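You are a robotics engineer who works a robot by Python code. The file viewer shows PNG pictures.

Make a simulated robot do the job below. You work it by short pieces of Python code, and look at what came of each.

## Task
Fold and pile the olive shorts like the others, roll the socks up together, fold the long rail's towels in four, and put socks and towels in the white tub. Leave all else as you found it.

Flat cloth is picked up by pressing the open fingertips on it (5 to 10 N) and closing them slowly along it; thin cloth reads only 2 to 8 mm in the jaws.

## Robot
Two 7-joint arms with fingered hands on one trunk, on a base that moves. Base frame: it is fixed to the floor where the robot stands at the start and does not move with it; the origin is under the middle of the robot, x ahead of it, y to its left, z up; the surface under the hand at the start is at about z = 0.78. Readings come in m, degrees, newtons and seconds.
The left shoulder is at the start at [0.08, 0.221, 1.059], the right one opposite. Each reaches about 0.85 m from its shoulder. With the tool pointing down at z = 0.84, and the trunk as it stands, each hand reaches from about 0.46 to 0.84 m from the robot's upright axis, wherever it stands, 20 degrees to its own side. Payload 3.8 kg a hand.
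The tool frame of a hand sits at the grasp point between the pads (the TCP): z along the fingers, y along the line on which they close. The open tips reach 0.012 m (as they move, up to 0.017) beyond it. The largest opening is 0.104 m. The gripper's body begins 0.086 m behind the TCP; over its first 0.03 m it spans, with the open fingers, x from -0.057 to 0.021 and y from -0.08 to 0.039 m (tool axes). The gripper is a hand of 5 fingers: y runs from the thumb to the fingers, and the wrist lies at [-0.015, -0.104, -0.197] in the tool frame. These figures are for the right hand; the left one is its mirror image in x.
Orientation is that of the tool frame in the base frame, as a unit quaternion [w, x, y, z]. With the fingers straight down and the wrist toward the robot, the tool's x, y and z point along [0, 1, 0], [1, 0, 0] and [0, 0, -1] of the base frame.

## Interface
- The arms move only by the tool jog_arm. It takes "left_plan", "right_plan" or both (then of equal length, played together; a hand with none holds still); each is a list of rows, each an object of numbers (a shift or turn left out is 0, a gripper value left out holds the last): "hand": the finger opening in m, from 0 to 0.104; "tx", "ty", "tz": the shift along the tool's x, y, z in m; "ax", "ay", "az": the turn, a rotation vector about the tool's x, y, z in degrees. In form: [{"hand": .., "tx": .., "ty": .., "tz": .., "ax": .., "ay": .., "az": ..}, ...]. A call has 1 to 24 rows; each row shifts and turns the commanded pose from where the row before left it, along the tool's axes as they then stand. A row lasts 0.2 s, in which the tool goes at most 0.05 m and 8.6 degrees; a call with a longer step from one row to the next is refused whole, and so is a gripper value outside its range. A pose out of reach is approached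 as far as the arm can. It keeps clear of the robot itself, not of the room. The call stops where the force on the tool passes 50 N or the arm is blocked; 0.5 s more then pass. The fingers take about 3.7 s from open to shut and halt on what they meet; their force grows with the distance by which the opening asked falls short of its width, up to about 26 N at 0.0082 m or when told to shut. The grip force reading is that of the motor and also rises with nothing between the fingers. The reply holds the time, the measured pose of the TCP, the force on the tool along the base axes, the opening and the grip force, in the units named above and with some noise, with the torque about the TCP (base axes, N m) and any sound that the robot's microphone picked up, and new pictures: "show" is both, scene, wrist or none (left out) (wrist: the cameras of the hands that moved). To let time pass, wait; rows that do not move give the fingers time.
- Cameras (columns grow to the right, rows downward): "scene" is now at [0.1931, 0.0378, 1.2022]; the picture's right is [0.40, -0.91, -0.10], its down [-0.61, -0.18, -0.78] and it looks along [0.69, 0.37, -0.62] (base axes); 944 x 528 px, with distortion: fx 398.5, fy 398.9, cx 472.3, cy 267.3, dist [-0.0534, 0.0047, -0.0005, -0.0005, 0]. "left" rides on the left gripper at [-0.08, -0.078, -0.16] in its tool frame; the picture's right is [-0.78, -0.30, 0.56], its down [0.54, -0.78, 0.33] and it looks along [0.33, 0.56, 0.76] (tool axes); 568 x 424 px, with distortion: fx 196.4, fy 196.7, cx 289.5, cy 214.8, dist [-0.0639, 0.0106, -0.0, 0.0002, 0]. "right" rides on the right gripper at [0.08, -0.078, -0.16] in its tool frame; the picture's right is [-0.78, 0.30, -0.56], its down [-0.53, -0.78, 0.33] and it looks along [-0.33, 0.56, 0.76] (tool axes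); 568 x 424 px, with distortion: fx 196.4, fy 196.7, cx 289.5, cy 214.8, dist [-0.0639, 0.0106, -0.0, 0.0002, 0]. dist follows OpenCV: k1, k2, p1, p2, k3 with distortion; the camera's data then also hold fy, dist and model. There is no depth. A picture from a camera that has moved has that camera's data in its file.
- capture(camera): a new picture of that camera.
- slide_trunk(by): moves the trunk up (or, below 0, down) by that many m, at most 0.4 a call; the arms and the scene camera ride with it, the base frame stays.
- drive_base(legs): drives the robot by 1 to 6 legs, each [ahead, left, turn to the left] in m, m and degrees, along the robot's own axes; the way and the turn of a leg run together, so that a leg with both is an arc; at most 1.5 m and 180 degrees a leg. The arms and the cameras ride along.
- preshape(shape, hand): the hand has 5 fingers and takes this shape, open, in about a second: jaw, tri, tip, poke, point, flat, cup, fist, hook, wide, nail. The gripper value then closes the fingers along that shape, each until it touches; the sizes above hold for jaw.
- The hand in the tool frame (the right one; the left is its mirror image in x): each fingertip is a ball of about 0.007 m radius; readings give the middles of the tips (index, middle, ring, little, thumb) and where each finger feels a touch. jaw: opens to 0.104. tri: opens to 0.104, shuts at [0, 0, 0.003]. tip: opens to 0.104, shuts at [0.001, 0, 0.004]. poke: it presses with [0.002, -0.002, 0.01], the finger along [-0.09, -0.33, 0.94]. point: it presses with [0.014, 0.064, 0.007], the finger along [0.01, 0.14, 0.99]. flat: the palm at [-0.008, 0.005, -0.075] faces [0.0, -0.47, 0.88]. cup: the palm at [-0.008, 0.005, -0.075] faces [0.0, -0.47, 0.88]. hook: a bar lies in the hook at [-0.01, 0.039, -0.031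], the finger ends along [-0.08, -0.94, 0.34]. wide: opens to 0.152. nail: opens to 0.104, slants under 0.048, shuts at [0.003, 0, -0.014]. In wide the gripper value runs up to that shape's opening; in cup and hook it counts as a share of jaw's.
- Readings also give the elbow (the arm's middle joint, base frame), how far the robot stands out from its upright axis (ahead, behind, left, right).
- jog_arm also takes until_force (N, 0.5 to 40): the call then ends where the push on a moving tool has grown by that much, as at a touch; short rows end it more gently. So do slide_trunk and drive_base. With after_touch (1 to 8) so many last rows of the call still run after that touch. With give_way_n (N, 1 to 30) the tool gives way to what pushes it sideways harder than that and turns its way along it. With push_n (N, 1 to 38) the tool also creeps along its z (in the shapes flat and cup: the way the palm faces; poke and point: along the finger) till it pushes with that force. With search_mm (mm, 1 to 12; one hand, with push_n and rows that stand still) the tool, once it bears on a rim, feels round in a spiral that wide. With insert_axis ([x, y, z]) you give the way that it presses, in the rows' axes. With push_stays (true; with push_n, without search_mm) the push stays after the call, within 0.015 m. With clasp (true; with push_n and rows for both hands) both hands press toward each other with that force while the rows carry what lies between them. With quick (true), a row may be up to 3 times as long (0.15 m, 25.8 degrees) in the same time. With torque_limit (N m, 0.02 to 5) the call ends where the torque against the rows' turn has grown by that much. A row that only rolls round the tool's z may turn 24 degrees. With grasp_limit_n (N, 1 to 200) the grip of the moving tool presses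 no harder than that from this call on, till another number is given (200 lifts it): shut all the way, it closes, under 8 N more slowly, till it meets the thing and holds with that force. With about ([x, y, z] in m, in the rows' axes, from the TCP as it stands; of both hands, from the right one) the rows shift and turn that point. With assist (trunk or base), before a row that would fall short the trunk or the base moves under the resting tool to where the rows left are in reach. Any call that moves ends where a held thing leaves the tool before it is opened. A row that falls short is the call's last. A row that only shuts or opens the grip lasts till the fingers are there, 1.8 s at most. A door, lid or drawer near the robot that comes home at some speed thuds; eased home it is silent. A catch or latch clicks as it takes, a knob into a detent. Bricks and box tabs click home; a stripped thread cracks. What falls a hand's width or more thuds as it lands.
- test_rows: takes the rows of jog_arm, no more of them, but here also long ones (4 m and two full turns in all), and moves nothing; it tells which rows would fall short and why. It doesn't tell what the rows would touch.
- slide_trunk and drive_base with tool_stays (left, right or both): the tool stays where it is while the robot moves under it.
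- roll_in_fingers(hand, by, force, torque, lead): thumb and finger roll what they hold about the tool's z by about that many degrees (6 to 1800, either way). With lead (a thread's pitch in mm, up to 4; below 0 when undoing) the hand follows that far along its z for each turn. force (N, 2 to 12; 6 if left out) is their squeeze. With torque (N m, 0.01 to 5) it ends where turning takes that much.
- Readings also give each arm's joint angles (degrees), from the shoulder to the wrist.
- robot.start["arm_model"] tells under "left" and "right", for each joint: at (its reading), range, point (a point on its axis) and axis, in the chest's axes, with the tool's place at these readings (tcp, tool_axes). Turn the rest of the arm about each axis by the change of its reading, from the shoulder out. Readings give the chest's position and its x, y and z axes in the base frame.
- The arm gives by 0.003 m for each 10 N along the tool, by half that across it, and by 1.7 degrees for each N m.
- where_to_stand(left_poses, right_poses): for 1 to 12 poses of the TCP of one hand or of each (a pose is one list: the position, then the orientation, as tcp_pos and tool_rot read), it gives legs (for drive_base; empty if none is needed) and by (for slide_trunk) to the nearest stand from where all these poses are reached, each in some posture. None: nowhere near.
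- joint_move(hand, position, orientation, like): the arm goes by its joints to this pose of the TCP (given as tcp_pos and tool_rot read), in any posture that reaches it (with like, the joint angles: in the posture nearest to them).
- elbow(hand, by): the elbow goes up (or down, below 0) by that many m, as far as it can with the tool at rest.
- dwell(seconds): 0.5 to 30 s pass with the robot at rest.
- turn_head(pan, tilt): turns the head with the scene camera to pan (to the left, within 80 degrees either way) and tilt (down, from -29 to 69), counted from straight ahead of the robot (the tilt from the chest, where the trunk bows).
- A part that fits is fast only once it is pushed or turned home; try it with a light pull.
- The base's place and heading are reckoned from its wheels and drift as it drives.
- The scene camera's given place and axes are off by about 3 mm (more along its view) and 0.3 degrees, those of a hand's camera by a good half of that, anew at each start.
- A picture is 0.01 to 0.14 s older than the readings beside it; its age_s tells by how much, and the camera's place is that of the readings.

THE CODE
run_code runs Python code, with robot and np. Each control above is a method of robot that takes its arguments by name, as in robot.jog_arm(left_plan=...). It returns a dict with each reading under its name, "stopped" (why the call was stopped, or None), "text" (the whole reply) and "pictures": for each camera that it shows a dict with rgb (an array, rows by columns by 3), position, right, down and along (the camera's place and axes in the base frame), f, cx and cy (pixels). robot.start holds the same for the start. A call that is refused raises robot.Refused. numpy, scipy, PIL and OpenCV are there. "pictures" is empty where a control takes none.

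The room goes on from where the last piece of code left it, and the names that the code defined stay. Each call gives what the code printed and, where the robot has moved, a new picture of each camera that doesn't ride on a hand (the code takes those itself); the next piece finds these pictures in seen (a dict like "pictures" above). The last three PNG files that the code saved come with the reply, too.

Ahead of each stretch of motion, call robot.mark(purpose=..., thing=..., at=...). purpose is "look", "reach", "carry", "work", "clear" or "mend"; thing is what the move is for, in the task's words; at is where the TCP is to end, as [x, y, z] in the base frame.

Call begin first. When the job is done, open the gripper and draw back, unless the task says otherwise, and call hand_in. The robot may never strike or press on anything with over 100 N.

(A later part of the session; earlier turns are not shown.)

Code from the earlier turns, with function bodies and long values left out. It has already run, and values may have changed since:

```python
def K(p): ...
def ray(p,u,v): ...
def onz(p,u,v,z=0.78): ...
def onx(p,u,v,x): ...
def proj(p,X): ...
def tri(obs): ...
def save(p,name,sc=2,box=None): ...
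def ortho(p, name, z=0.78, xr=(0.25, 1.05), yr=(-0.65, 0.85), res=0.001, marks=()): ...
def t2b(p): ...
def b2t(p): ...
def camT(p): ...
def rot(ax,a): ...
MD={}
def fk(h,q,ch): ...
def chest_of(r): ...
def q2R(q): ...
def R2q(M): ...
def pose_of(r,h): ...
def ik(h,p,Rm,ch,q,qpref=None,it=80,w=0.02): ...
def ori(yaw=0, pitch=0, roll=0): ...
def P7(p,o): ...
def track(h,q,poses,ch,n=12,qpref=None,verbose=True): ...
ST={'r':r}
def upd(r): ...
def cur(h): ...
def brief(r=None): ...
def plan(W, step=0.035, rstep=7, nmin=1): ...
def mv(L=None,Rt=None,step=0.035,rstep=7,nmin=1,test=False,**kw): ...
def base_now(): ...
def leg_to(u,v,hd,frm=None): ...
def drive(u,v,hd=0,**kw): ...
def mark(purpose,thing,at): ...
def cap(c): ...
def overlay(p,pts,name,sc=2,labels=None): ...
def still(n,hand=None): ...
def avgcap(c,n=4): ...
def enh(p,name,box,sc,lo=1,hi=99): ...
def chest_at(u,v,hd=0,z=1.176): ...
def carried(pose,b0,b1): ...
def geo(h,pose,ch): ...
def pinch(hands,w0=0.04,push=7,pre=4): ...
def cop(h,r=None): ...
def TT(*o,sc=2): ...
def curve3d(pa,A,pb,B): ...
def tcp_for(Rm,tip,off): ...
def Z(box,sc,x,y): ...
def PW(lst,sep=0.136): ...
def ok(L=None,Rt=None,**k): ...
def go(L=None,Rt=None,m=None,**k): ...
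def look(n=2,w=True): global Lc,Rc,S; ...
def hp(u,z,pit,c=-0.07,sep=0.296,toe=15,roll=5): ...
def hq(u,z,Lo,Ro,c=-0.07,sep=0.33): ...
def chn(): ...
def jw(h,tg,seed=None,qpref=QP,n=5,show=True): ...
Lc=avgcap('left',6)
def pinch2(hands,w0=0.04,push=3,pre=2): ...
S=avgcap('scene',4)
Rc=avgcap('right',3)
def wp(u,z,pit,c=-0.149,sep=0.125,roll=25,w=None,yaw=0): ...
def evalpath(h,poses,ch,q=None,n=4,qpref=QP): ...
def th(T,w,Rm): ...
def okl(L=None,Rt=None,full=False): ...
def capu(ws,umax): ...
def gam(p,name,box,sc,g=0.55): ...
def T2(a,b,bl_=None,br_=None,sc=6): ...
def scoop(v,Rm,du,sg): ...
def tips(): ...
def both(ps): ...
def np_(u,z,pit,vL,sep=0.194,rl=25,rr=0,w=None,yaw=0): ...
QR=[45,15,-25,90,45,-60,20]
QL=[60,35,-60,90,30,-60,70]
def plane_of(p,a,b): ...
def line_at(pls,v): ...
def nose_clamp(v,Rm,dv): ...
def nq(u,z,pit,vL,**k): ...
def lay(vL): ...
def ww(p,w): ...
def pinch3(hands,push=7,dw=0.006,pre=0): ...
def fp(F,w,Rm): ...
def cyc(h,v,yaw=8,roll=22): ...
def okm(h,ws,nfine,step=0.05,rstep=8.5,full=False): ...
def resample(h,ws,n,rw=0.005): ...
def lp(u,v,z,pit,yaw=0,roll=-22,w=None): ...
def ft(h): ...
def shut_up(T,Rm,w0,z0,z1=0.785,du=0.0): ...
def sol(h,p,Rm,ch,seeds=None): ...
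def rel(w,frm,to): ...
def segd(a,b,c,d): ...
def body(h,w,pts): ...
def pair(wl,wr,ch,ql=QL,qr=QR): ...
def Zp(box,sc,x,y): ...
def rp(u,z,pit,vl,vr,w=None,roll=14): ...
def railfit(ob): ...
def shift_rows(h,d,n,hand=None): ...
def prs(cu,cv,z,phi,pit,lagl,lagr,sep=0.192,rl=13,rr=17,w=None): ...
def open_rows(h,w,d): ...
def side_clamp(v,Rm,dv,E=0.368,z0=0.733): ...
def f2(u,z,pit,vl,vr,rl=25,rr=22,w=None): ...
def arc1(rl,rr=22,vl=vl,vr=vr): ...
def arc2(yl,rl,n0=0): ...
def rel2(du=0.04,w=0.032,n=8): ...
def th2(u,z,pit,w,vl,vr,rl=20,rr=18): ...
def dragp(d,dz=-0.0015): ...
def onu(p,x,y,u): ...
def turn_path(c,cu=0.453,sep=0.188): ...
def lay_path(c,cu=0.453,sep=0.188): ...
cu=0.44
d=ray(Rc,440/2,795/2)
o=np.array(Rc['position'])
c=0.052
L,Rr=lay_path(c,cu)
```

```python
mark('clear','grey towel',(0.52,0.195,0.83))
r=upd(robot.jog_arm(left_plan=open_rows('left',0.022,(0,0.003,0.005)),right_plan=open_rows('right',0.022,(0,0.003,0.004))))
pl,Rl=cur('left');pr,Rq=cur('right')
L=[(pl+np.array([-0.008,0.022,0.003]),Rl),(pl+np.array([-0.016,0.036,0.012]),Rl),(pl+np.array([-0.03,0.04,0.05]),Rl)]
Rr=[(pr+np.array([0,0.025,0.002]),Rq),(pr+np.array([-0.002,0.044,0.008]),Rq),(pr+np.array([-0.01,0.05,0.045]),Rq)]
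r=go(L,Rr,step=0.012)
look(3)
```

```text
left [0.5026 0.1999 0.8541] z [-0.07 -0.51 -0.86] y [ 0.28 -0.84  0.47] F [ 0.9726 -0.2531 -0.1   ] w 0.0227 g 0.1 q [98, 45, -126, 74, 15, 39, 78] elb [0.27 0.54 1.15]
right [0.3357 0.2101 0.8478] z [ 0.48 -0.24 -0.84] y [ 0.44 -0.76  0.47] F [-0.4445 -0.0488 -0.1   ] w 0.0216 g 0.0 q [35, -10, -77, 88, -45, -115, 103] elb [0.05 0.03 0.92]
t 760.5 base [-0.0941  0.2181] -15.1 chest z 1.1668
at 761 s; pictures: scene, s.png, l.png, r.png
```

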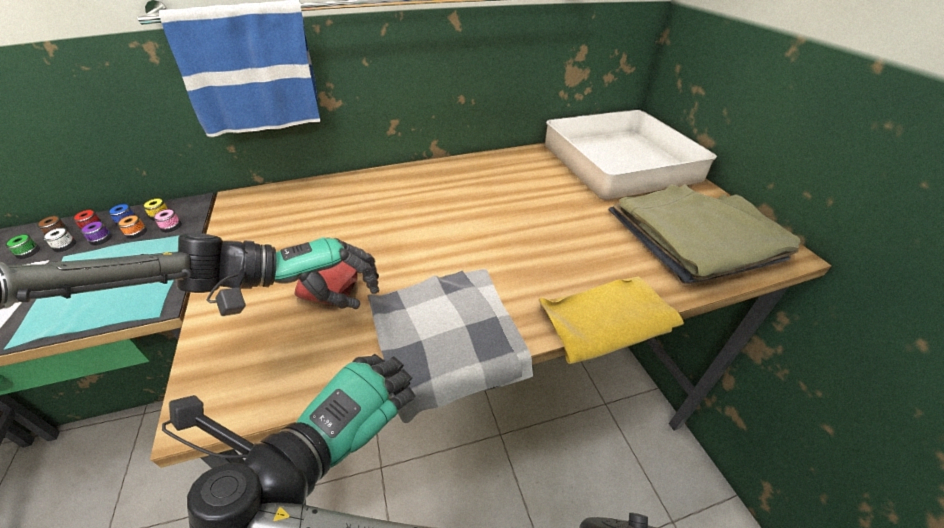

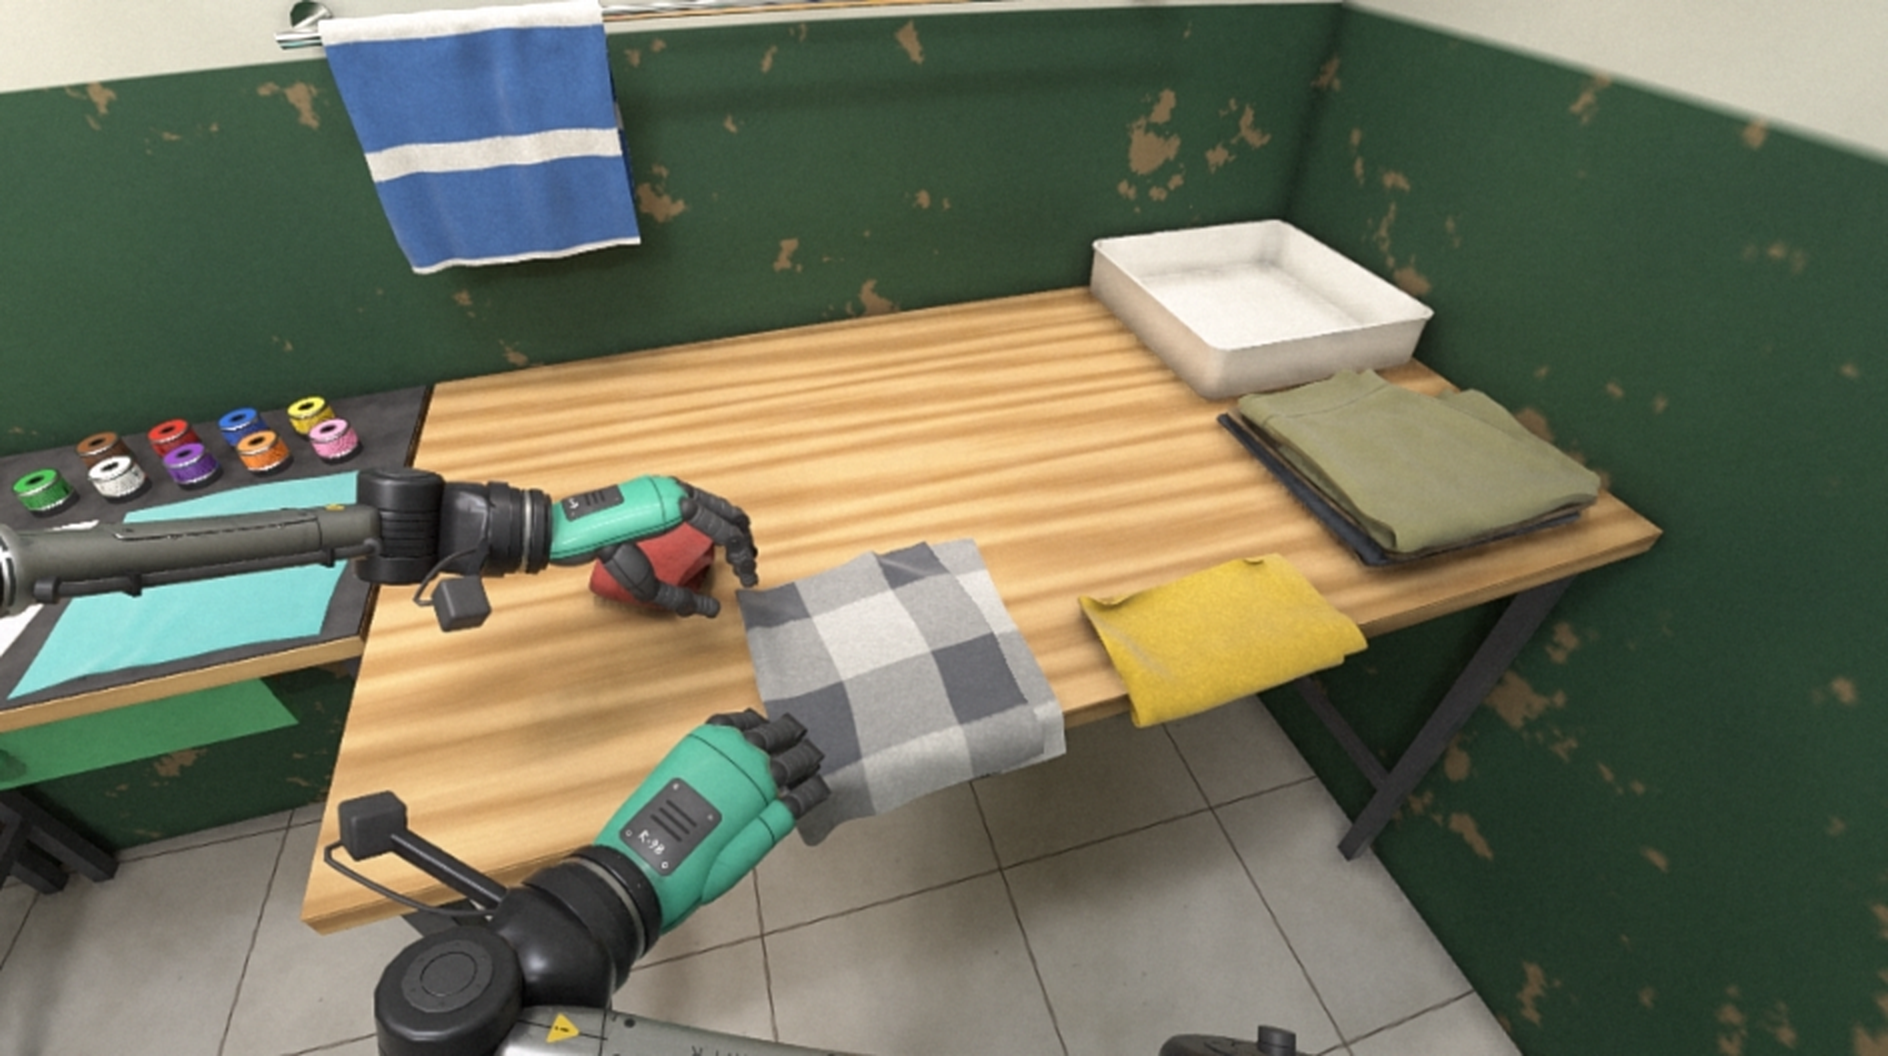

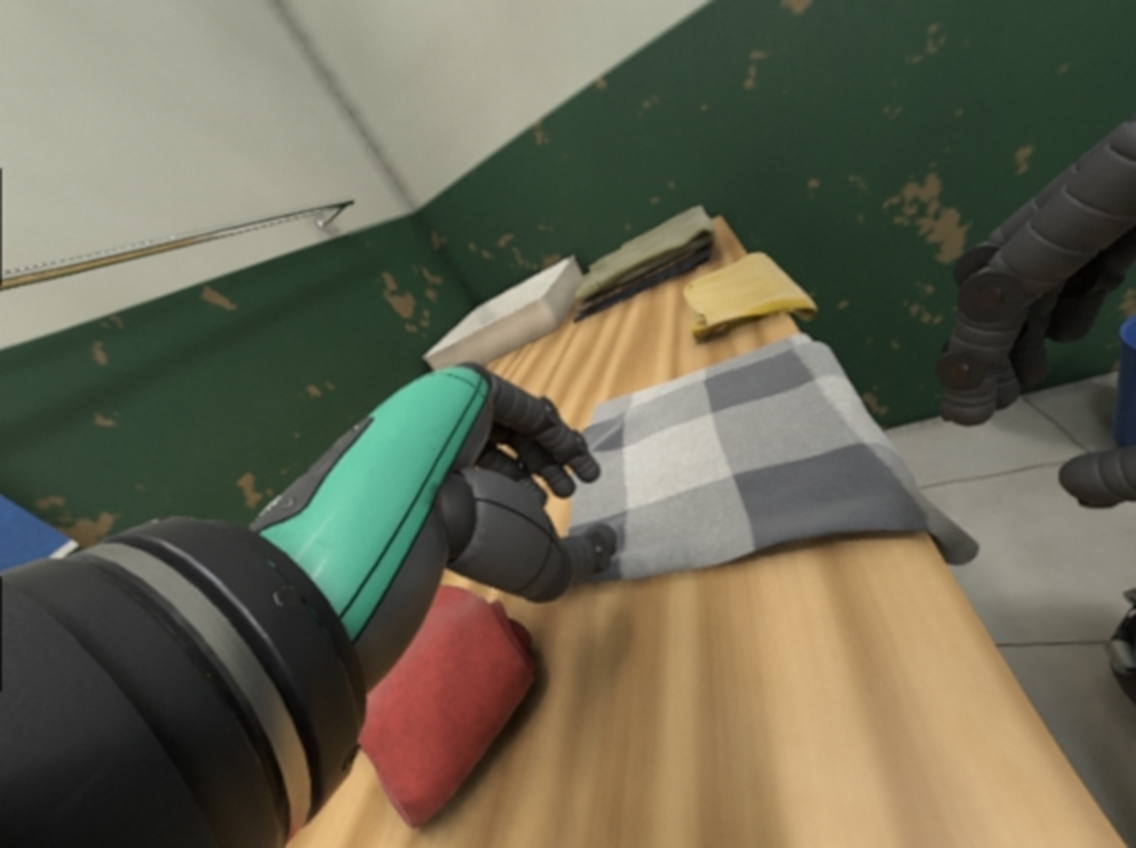

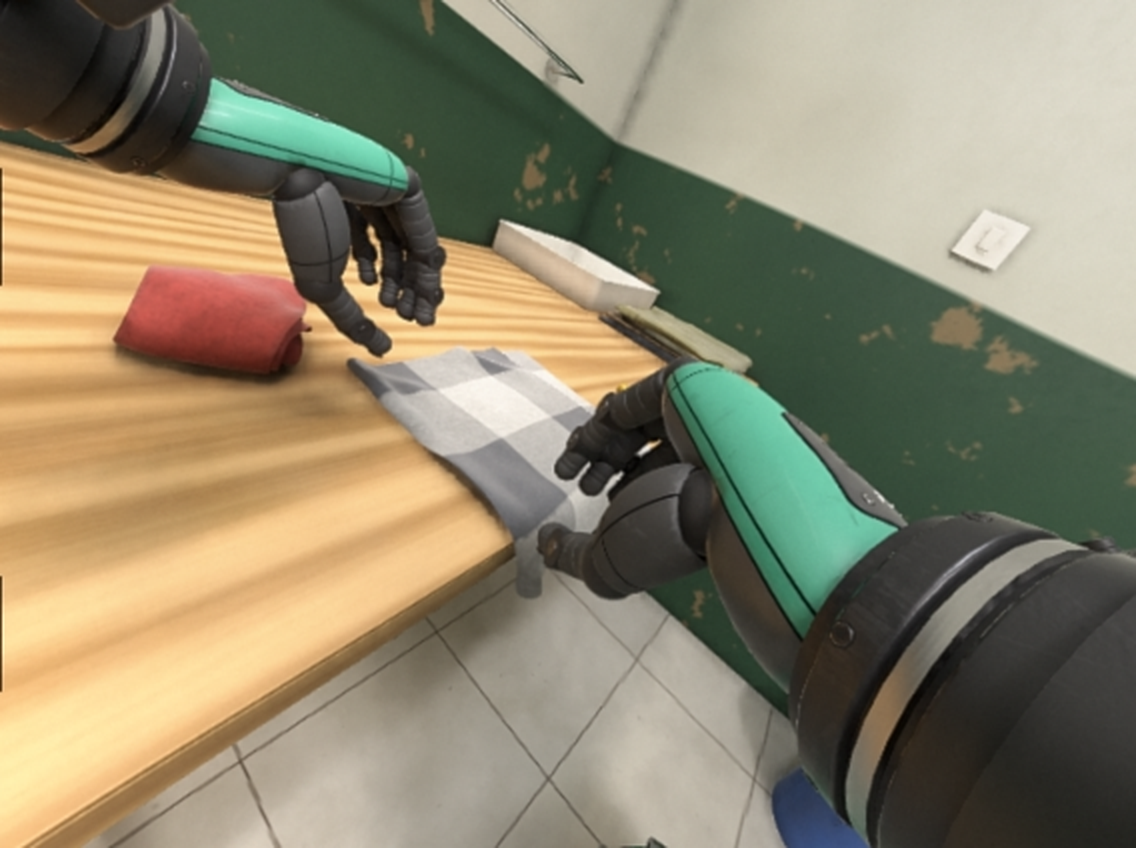

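```python
gam(S,'a.png',(360,250,560,430),7,1.0)
ortho(S,'b.png',0.782,(0.28,0.66),(-0.12,0.30),0.0004)
TT((S,812,845),(Lc,965,558),(Rc,530,597))
TT((S,738,592),(Rc,348,362))
for x,y in [(875,814),(972,783),(1045,757),(1065,753)]:
    print([np.round(onz(S,x/2,y/2,z),4).tolist() for z in (0.775,0.765,0.755)])
```

```text
[0.3394 0.178  0.7346] [[0.5, 0.3], [1.6, 1.0], [-0.3, -1.3]]
   [0.5698 0.1952 0.7845] [[0.1, 0.1], [-0.1, -0.2]]
[[0.3284, 0.1308, 0.775], [0.3338, 0.13, 0.765], [0.3393, 0.1291, 0.755]]
[[0.3306, 0.0564, 0.775], [0.3361, 0.0541, 0.765], [0.3416, 0.0519, 0.755]]
[[0.3343, -0.0038, 0.775], [0.3398, -0.0072, 0.765], [0.3454, -0.0106, 0.755]]
[[0.3327, -0.0197, 0.775], [0.3383, -0.0234, 0.765], [0.3438, -0.0271, 0.755]]
at 761 s; pictures: a.png, b.png
```

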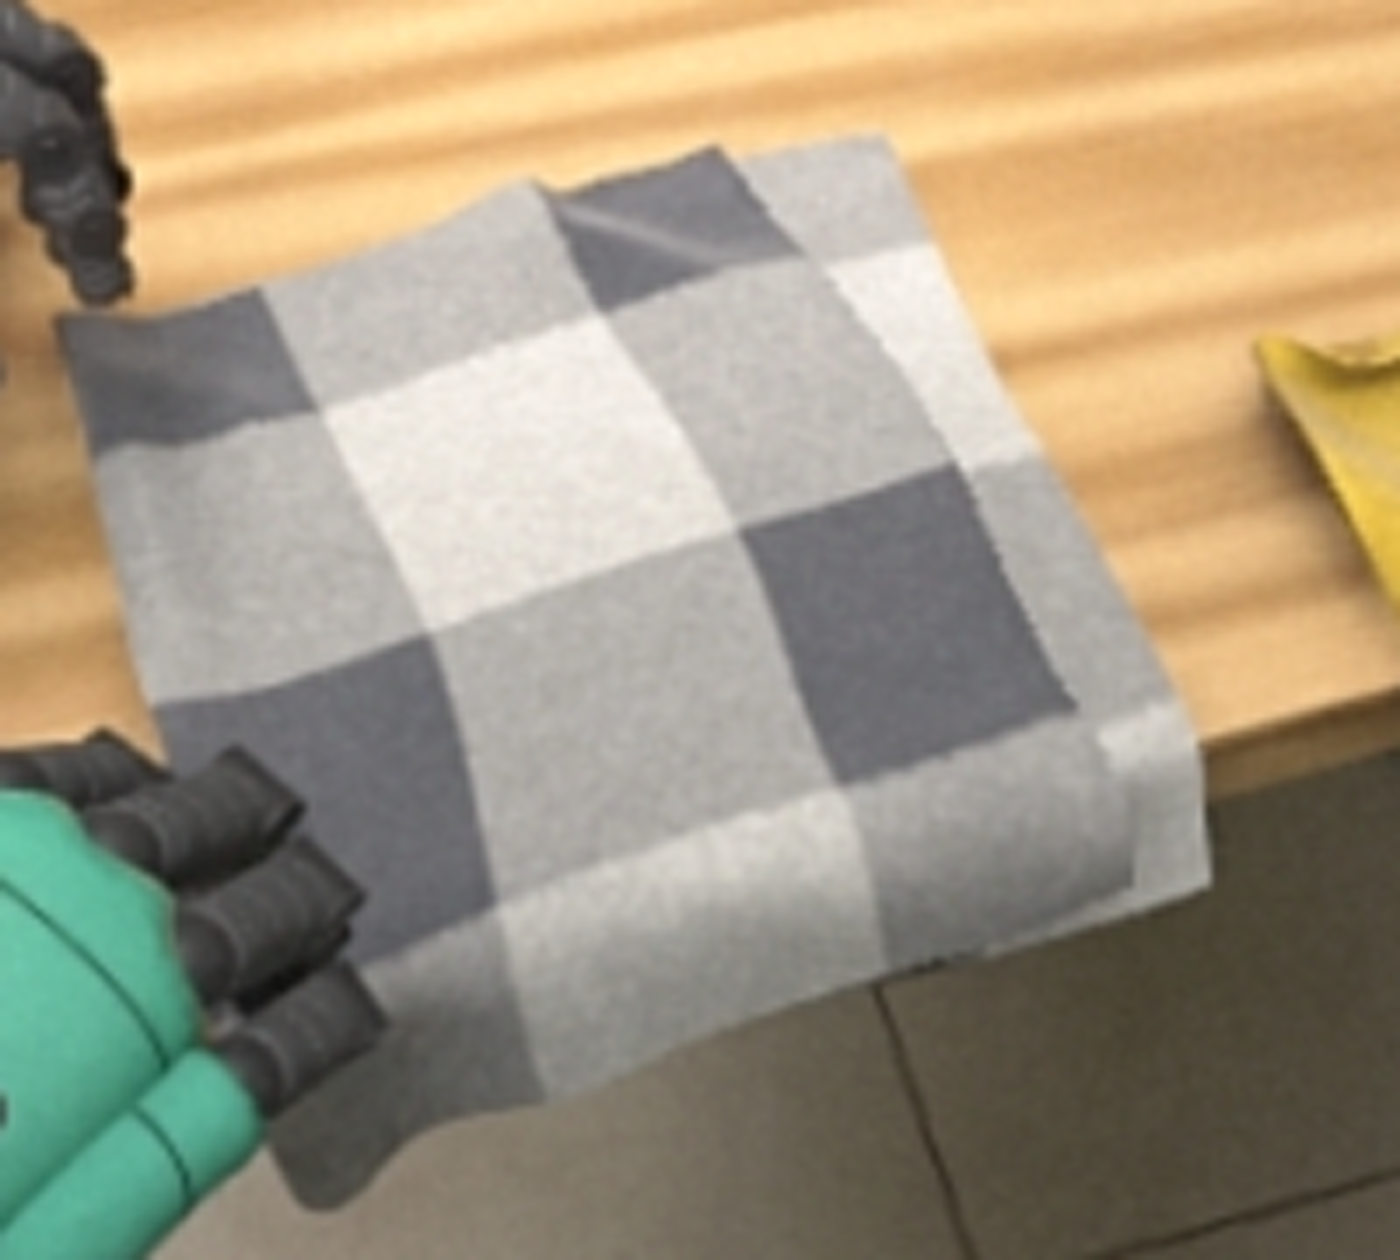

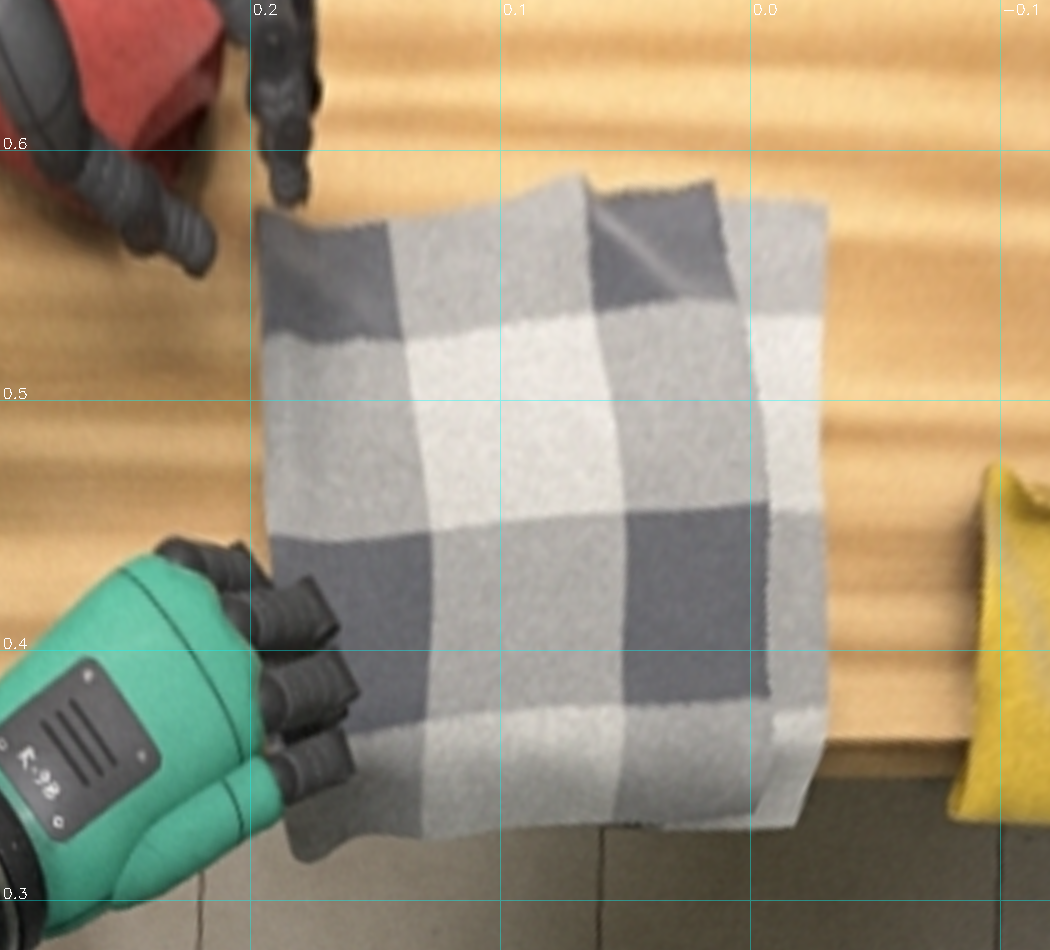

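```python
def side_clamp2(v,Rm,dv,E=0.365,z0=0.718,out=0.021,w0=0.08):
    a=[th((E-0.045,v+dv*0.55,z0-0.002),w0+0.004,Rm),th((E-0.02,v+dv*0.2,z0-0.002),w0+0.002,Rm),th((E+0.002,v,z0),w0,Rm)]
    ws=np.linspace(w0,0,17)[1:]
    W=[0,0.02,0.04,0.056,w0];Zs=[0.786,0.775,0.76,0.744,z0];Us=[E-out,E-out*0.85-0.0015,E-out*0.45-0.006,E-0.009,E+0.002]
    b=[th((np.interp(w,W,Us),v,np.interp(w,W,Zs)),w,Rm) for w in ws]
    return a,b+[b[-1]]*4
def tl(L,Rr):
    o=plan({k:v for k,v in (('left',L),('right',Rr)) if v},2,400)
    t=robot.test_rows(**{h+'_plan':o[h] for h in o});return t['text']
vl,vr=0.163,0.022
def seq(yl=0,rl=25,yr=0,rr=22,ylist=None):
    RL=ori(yl,66,-rl);RR=ori(yr,66,rr)
    aL,bL=side_clamp2(vl,RL,0.035);aR,bR=side_clamp2(vr,RR,-0.03,z0=0.728,out=0.012,w0=0.07)
    L=[((0.44,0.235,0.885),ori(-48,36,-16),0.04),((0.35,0.23,0.875),ori(-22,50,-20),0.06),th((0.295,vl+0.035,0.79),0.08,ori(yl-5,62,-rl)),th((0.298,vl+0.033,0.72),0.084,RL)]
    Rr=[((0.32,0.11,0.885),ori(-38,38,18),0.04),((0.31,0.03,0.875),ori(-16,52,20),0.06),th((0.292,vr-0.028,0.79),0.072,ori(yr-3,62,rr)),th((0.298,vr-0.028,0.728),0.074,RR)]
    return L,Rr,aL,aR,bL,bR
def fold2(vl,vr,yl=(0,0,0,0,0,0,0),rl=(25,)*7,rr=22,dl=-0.006):
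    P=[(0.356,0.81,60),(0.358,0.83,48),(0.363,0.855,34),(0.372,0.878,20),(0.39,0.888,5),(0.435,0.86,-12),(0.466,0.81,-26)]
    return [lp(u+dl*(1 if i<2 else 0.5),vl,z,p,y,-r_,0) for i,((u,z,p),y,r_) in enumerate(zip(P,yl,rl))],[lp(u,vr,z,p,0,rr,0) for u,z,p in P]
L,Rr,aL,aR,bL,bR=seq()
fL,fR=fold2(vl,vr)
print(tl(L+aL[-1:]+bL[-1:]+fL,Rr+aR[-1:]+bR[-1:]+fR))
ch=chn()
for h,P,qp in(('left',L+aL[-1:]+bL[-1:]+fL,QL),('right',Rr+aR[-1:]+bR[-1:]+fR,QR)):
    print(evalpath(h,P,ch,q=np.array(ST['r'][h+'_joint angles'],float),qpref=qp))
print(MD['left']['rng'].tolist())
```

```text
left hand would fall short: row 4, 11, 12, 13 (row 4: the arm would meet the robot's body; short by 0.02 m and 2.0 degrees; another posture of the arm reaches the last pose; with assist the robot looks for a place from which the rows are in reach)
left fingertips at the last pose, as now bent (base frame): [[0.395, 0.313, 0.801], [0.387, 0.326, 0.794], [0.381, 0.341, 0.791], [0.377, 0.36, 0.795], [0.361, 0.307, 0.816]]
right fingertips at the last pose, as now bent (base frame): [[0.442, 0.194, 0.801], [0.445, 0.179, 0.795], [0.45, 0.162, 0.792], [0.461, 0.147, 0.798], [0.412, 0.177, 0.816]]
(np.float64(0.0), 7, 40, np.float64(0.37), [[63, 74, -84, 112, 29, 8, 53], [-27, 28, -7, 131, 9, -3, 22], [-34, 0, -13, 117, -4, 24, 8], [-27, -3, -13, 98, 2, 40, -1], [-14, -4, -14, 89, 7, 37, -5], [-22, -4, -16, 100, 8, 34, -9], [-25, -7, -15, 108, 7, 23, -8], [-29, -14, -14, 120, -1, 2, -2], [-25, -15, -17, 129, -16, -26, 16], [-7, 3, -22, 133, -16, -58, 40], [14, 19, -25, 129, 5, -80, 57], [33, 28, -31, 110, 30, -83, 64], [44, 29, -39, 88, 47, -78, 62]])
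(np.float64(0.0), 2, -24, np.float64(-0.26), [[34, 24, -78, 123, -46, -96, 92], [25, 57, -71, 129, -65, -57, 115], [28, 61, -76, 110, -102, -50, 157], [37, 52, -92, 92, -109, -63, 167], [48, 41, -99, 82, -100, -62, 167], [51, 48, -103, 93, -97, -63, 161], [52, 52, -100, 101, -91, -54, 158], [46, 59, -86, 112, -75, -36, 144], [38, 60, -65, 120, -23, -24, 99], [43, 57, -58, 121, 26, -35, 61], [45, 45, -47, 113, 48, -57, 43], [52, 26, -43, 87, 54, -75, 32], [60, 11, -41, 55, 53, -80, 21]])
[[-66.0, 170.0], [-23.0, 147.0], [-147.0, 147.0], [2.0, 144.0], [-164.0, 164.0], [-115.0, 115.0], [-172.0, 172.0]]
at 761 s; pictures: scene
```

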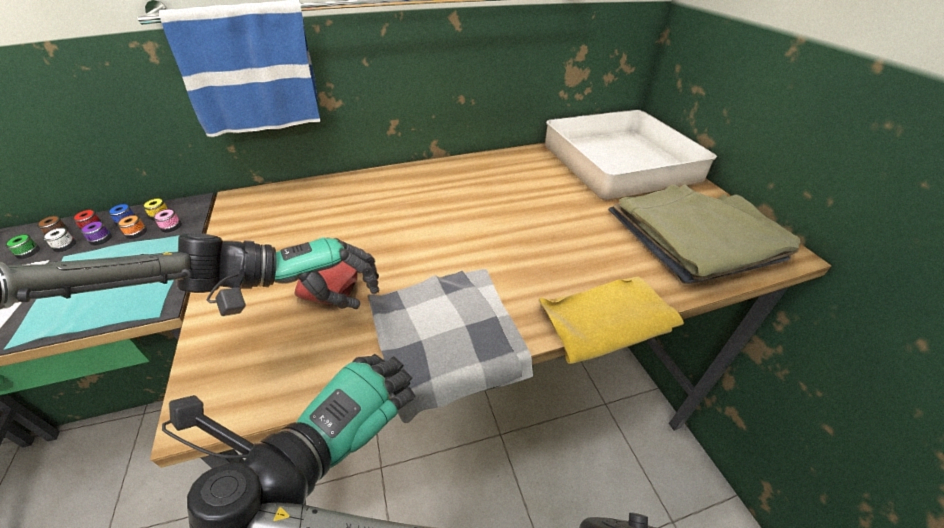

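```python
def tl2(L,Rr,B=None):
    if B is not None:
        b=base_now();L=[rel(w,B,b) for w in L];Rr=[rel(w,B,b) for w in Rr]
    t=tl(L,Rr);return ' / '.join(l[:150] for l in t.split('\n') if 'short' in l or 'every row' in l)
for B in [None,(-0.12,0.09,0),(-0.12,0.14,-6),(-0.11,0.05,5)]:
  for yl0,rl0,yl,rl in [(0,25,(0,)*7,(25,)*7),(-6,28,(-10,-16,-20,-16,-9,-3,0),(28,31,32,31,28,25,25)),(-12,30,(-16,-22,-24,-20,-12,-5,0),(30,32,33,32,30,27,25))]:
    L,Rr,aL,aR,bL,bR=seq(yl0,rl0);fL,fR=fold2(vl,vr,yl,rl)
    print(B,yl0,tl2(L+aL[-1:]+bL[-1:]+fL,Rr+aR[-1:]+bR[-1:]+fR,B))
```

```text
None 0 left hand would fall short: row 4, 11, 12, 13 (row 4: the arm would meet the robot's body; short by 0.02 m and 2.0 degrees; another posture of the arm
None -6 every row is in reach
None -12 every row is in reach
(-0.12, 0.09, 0) 0 every row is in reach
(-0.12, 0.09, 0) -6 every row is in reach
(-0.12, 0.09, 0) -12 every row is in reach
(-0.12, 0.14, -6) 0 every row is in reach
(-0.12, 0.14, -6) -6 every row is in reach
(-0.12, 0.14, -6) -12 every row is in reach
(-0.11, 0.05, 5) 0 every row is in reach
(-0.11, 0.05, 5) -6 every row is in reach
(-0.11, 0.05, 5) -12 every row is in reach
at 761 s; pictures: scene
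```

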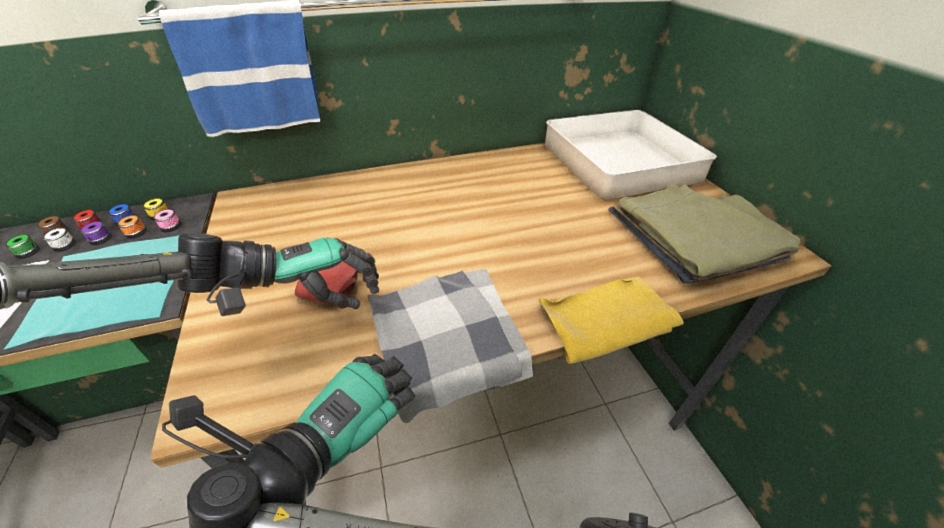

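```python
L,Rr,aL,aR,bL,bR=seq(-6,28)
r=go(L,Rr,m=('reach','grey towel, near side'),step=0.035,rstep=7)
look(3)
```

```text
left [0.3173 0.1963 0.7662] z [ 0.75 -0.55 -0.36] y [ 0.4  -0.05  0.91] F [ 0.9791  0.9173 -0.5   ] w 0.084 g 0.0 q [8, 42, -66, 98, 71, 65, -34] elb [0.07 0.58 0.93]
right [ 0.3144 -0.008   0.7703] z [ 0.85  0.38 -0.38] y [0.4  0.01 0.91] F [-0.0732  0.6668 -1.4   ] w 0.0734 g 0.1 q [35, 52, -88, 91, -111, -61, 168] elb [-0.07 -0.24  0.98]
t 764.0 base [-0.094   0.2181] -15.1 chest z 1.1671
at 764 s; pictures: scene, s.png, l.png, r.png
```

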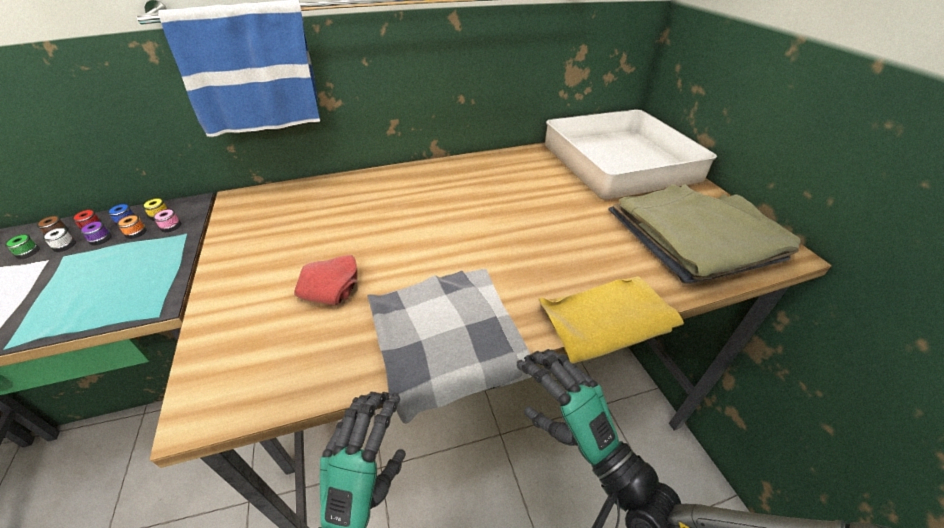

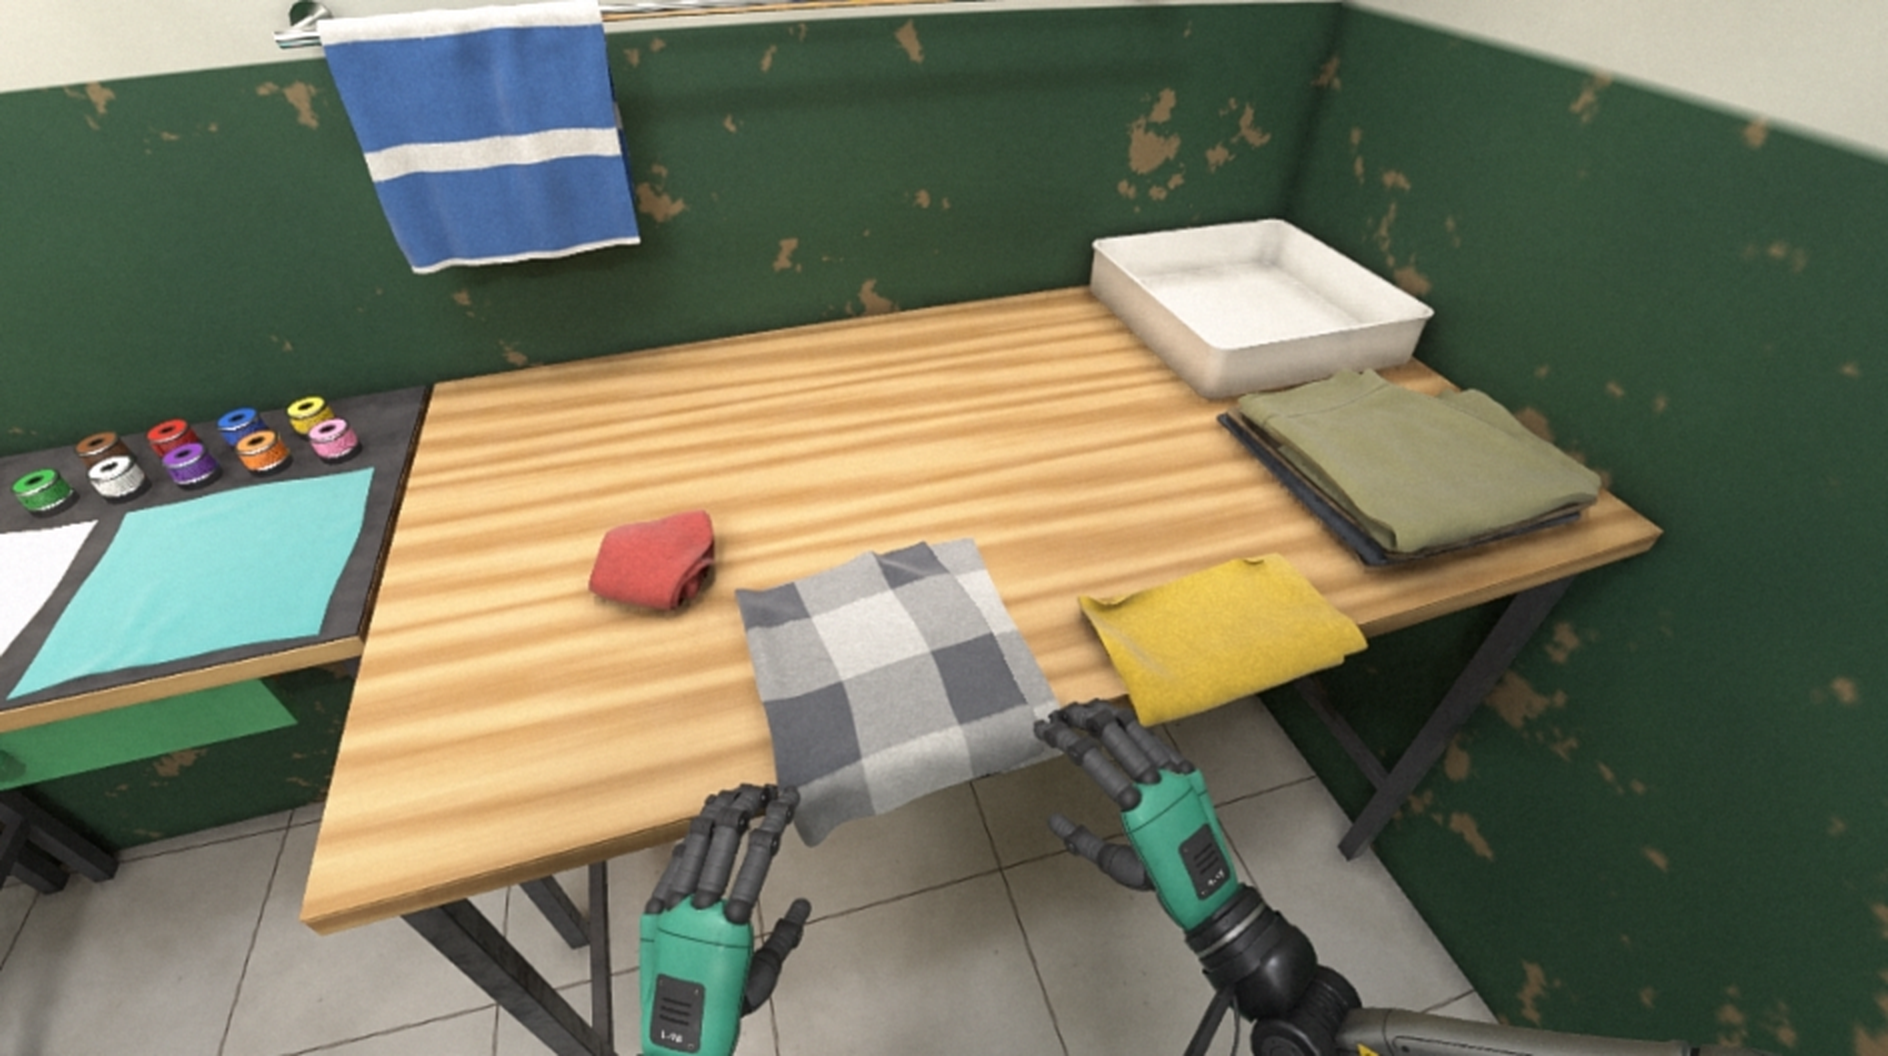

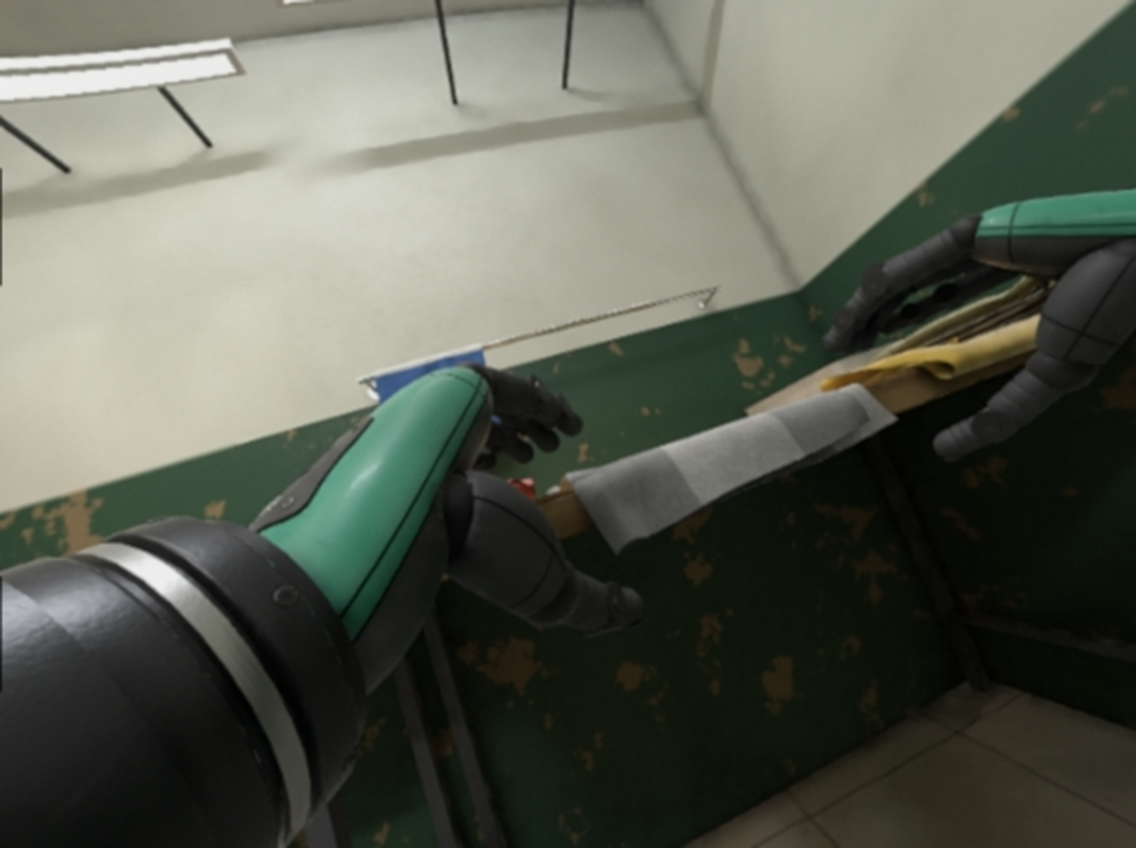

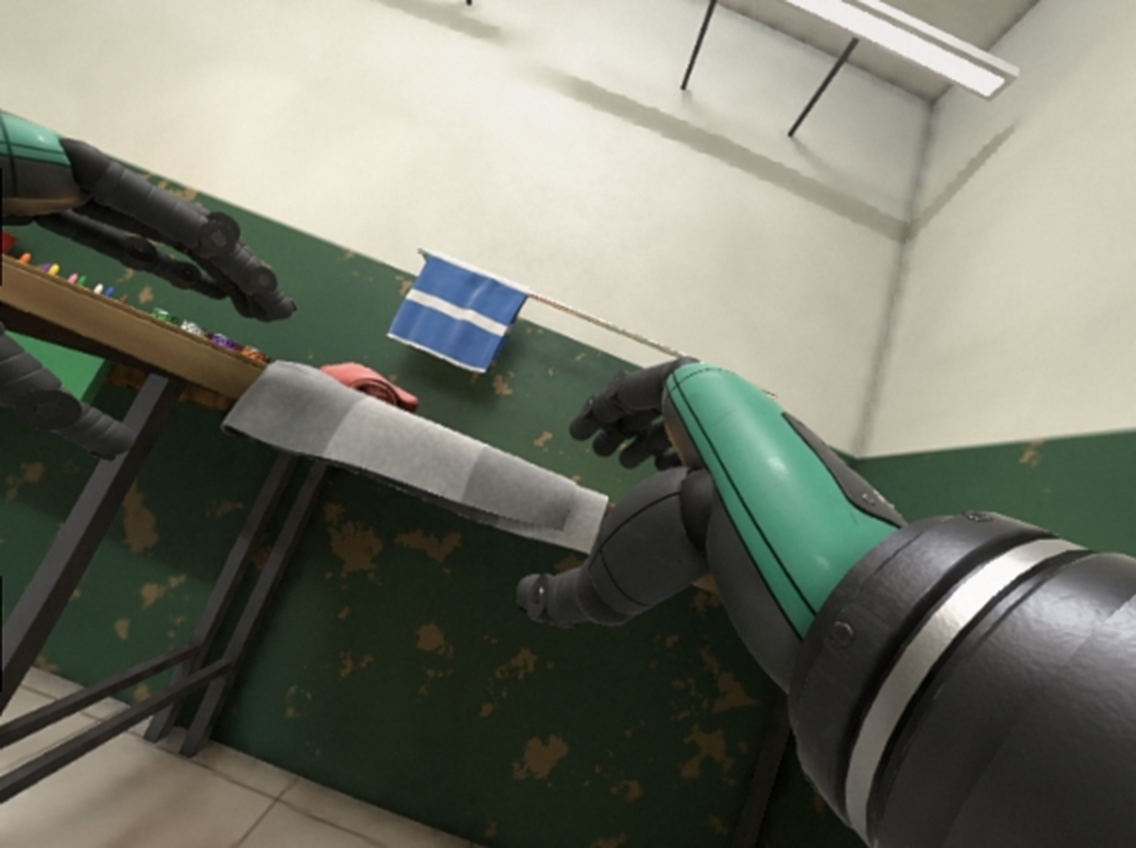

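```python
TT((Lc,617,552),(Rc,224,430),(S,812,845))
TT((Lc,703,505),(Rc,322,458),(S,875,814))
TT((Lc,810,452),(Rc,463,502),(S,972,783))
TT((Lc,872,418),(Rc,565,530),(S,1045,755))
TT((Lc,897,421),(S,1065,753))
fL,fR=fold2(vl,vr,(-10,-16,-20,-16,-9,-3,0),(28,31,32,31,28,25,25))
print(tl2(aL+bL[-1:]+fL,aR+bR[-1:]+fR))
```

```text
[0.3393 0.1829 0.7352] [[3.5, 0.0], [2.3, -0.6], [-2.9, 1.2]]
   [0.3455 0.1288 0.7416] [[0.4, 1.1], [2.1, -1.0], [-0.5, 0.8]]
   [0.3461 0.0485 0.7479] [[0.8, 1.1], [-0.9, -1.4], [0.8, -0.6]]
   [ 0.3492 -0.0116  0.754 ] [[2.1, 0.4], [-0.5, -0.9], [-0.6, -0.8]]
   [ 0.3493 -0.0293  0.7472] [[1.4, -0.2], [-0.8, -0.5]]
every row is in reach
at 764 s; pictures: scene
```

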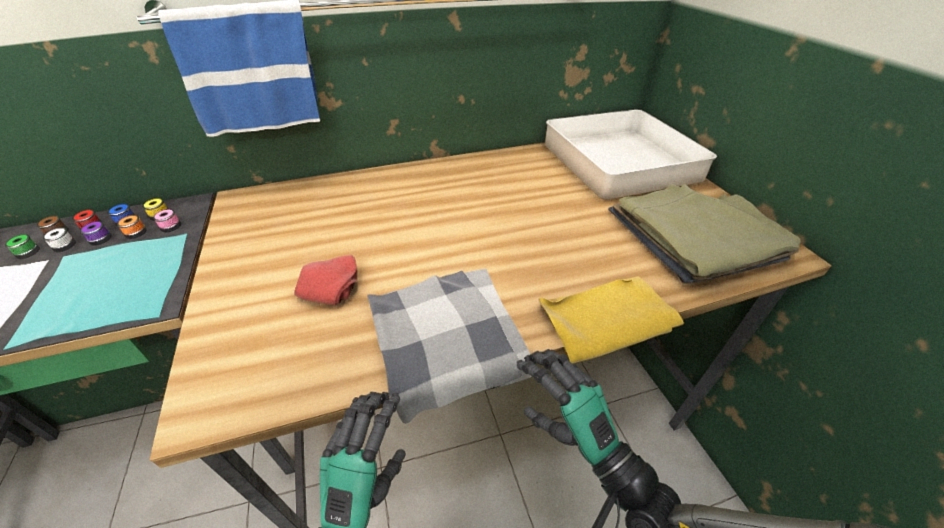

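```python
def side_clamp3(v,Rm,dv,outs,E=0.365,z0=0.718,w0=0.08):
    a=[th((E-0.045,v+dv*0.55,z0-0.002),w0+0.004,Rm),th((E-0.02,v+dv*0.2,z0-0.002),w0+0.002,Rm),th((E+0.004,v,z0),w0,Rm)]
    ws=np.linspace(w0,0,17)[1:]
    W=[0,0.02,0.04,0.056,w0];Zs=[0.786,0.775,0.76,0.744,z0];Us=[E-o for o in outs]+[E+0.004]
    b=[th((np.interp(w,W,Us),v,np.interp(w,W,Zs)),w,Rm) for w in ws]
    return a,b+[b[-1]]*4
RL=ori(-6,66,-28);RR=ori(0,66,22)
aL,bL=side_clamp3(vl,RL,0.035,(0.023,0.023,0.020,0.011));aR,bR=side_clamp3(vr,RR,-0.03,(0.016,0.017,0.017,0.0105),z0=0.727,w0=0.07)
r=go(aL,aR,m=('reach','grey towel, near side'),step=0.016)
if r and not r['stopped']:
    r=go(bL,bR,m=('work','grey towel, second fold'),step=0.016,grasp_limit_n=20)
tips();look(3)
```

```text
left [0.3867 0.1624 0.7635] z [ 0.76 -0.55 -0.36] y [ 0.4  -0.04  0.92] F [ 0.7568  0.8929 -0.5   ] w 0.0815 g 0.0 q [15, 34, -63, 88, 73, 58, -31] elb [0.09 0.54 0.91]
right [0.384  0.0203 0.7674] z [ 0.84  0.37 -0.38] y [0.41 0.   0.91] F [-0.0038  0.8544 -1.4   ] w 0.0703 g 0.1 q [40, 41, -86, 81, -109, -55, 169] elb [-0.03 -0.21  0.96]
t 765.6 base [-0.0941  0.2181] -15.1 chest z 1.167
left [0.3429 0.1645 0.7942] z [ 0.75 -0.55 -0.36] y [ 0.41 -0.05  0.91] F [ 1.0137  1.0111 -0.7   ] w 0.007 g 19.6 q [10, 39, -63, 101, 76, 59, -40] elb [0.07 0.57 0.92]
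right [0.3506 0.0215 0.7944] z [ 0.85  0.37 -0.37] y [ 0.4  -0.01  0.92] F [ 0.3366  0.6218 -0.9   ] w 0.0 g 20.3 q [37, 48, -85, 93, -107, -55, 163] elb [-0.05 -0.23  0.97]
t 770.1 base [-0.0941  0.2181] -15.1 chest z 1.1668
left_fingertips: [[-0.0064, 0.0107, 0.0029], [0.011, 0.0109, 0.0033], [0.0278, 0.0058, -0.0003], [0.0428, 0.0073, -0.0125], [-0.001, -0.0041, 0.0006]]
right_fingertips: [[0.0082, 0.0052, 0.0047], [-0.0108, 0.0051, 0.0057], [-0.0283, -0.0004, -0.0002], [-0.0419, 0.0023, -0.0122], [0.0014, -0.0086, 0.0037]]
at 772 s; pictures: scene, s.png, l.png, r.png
```

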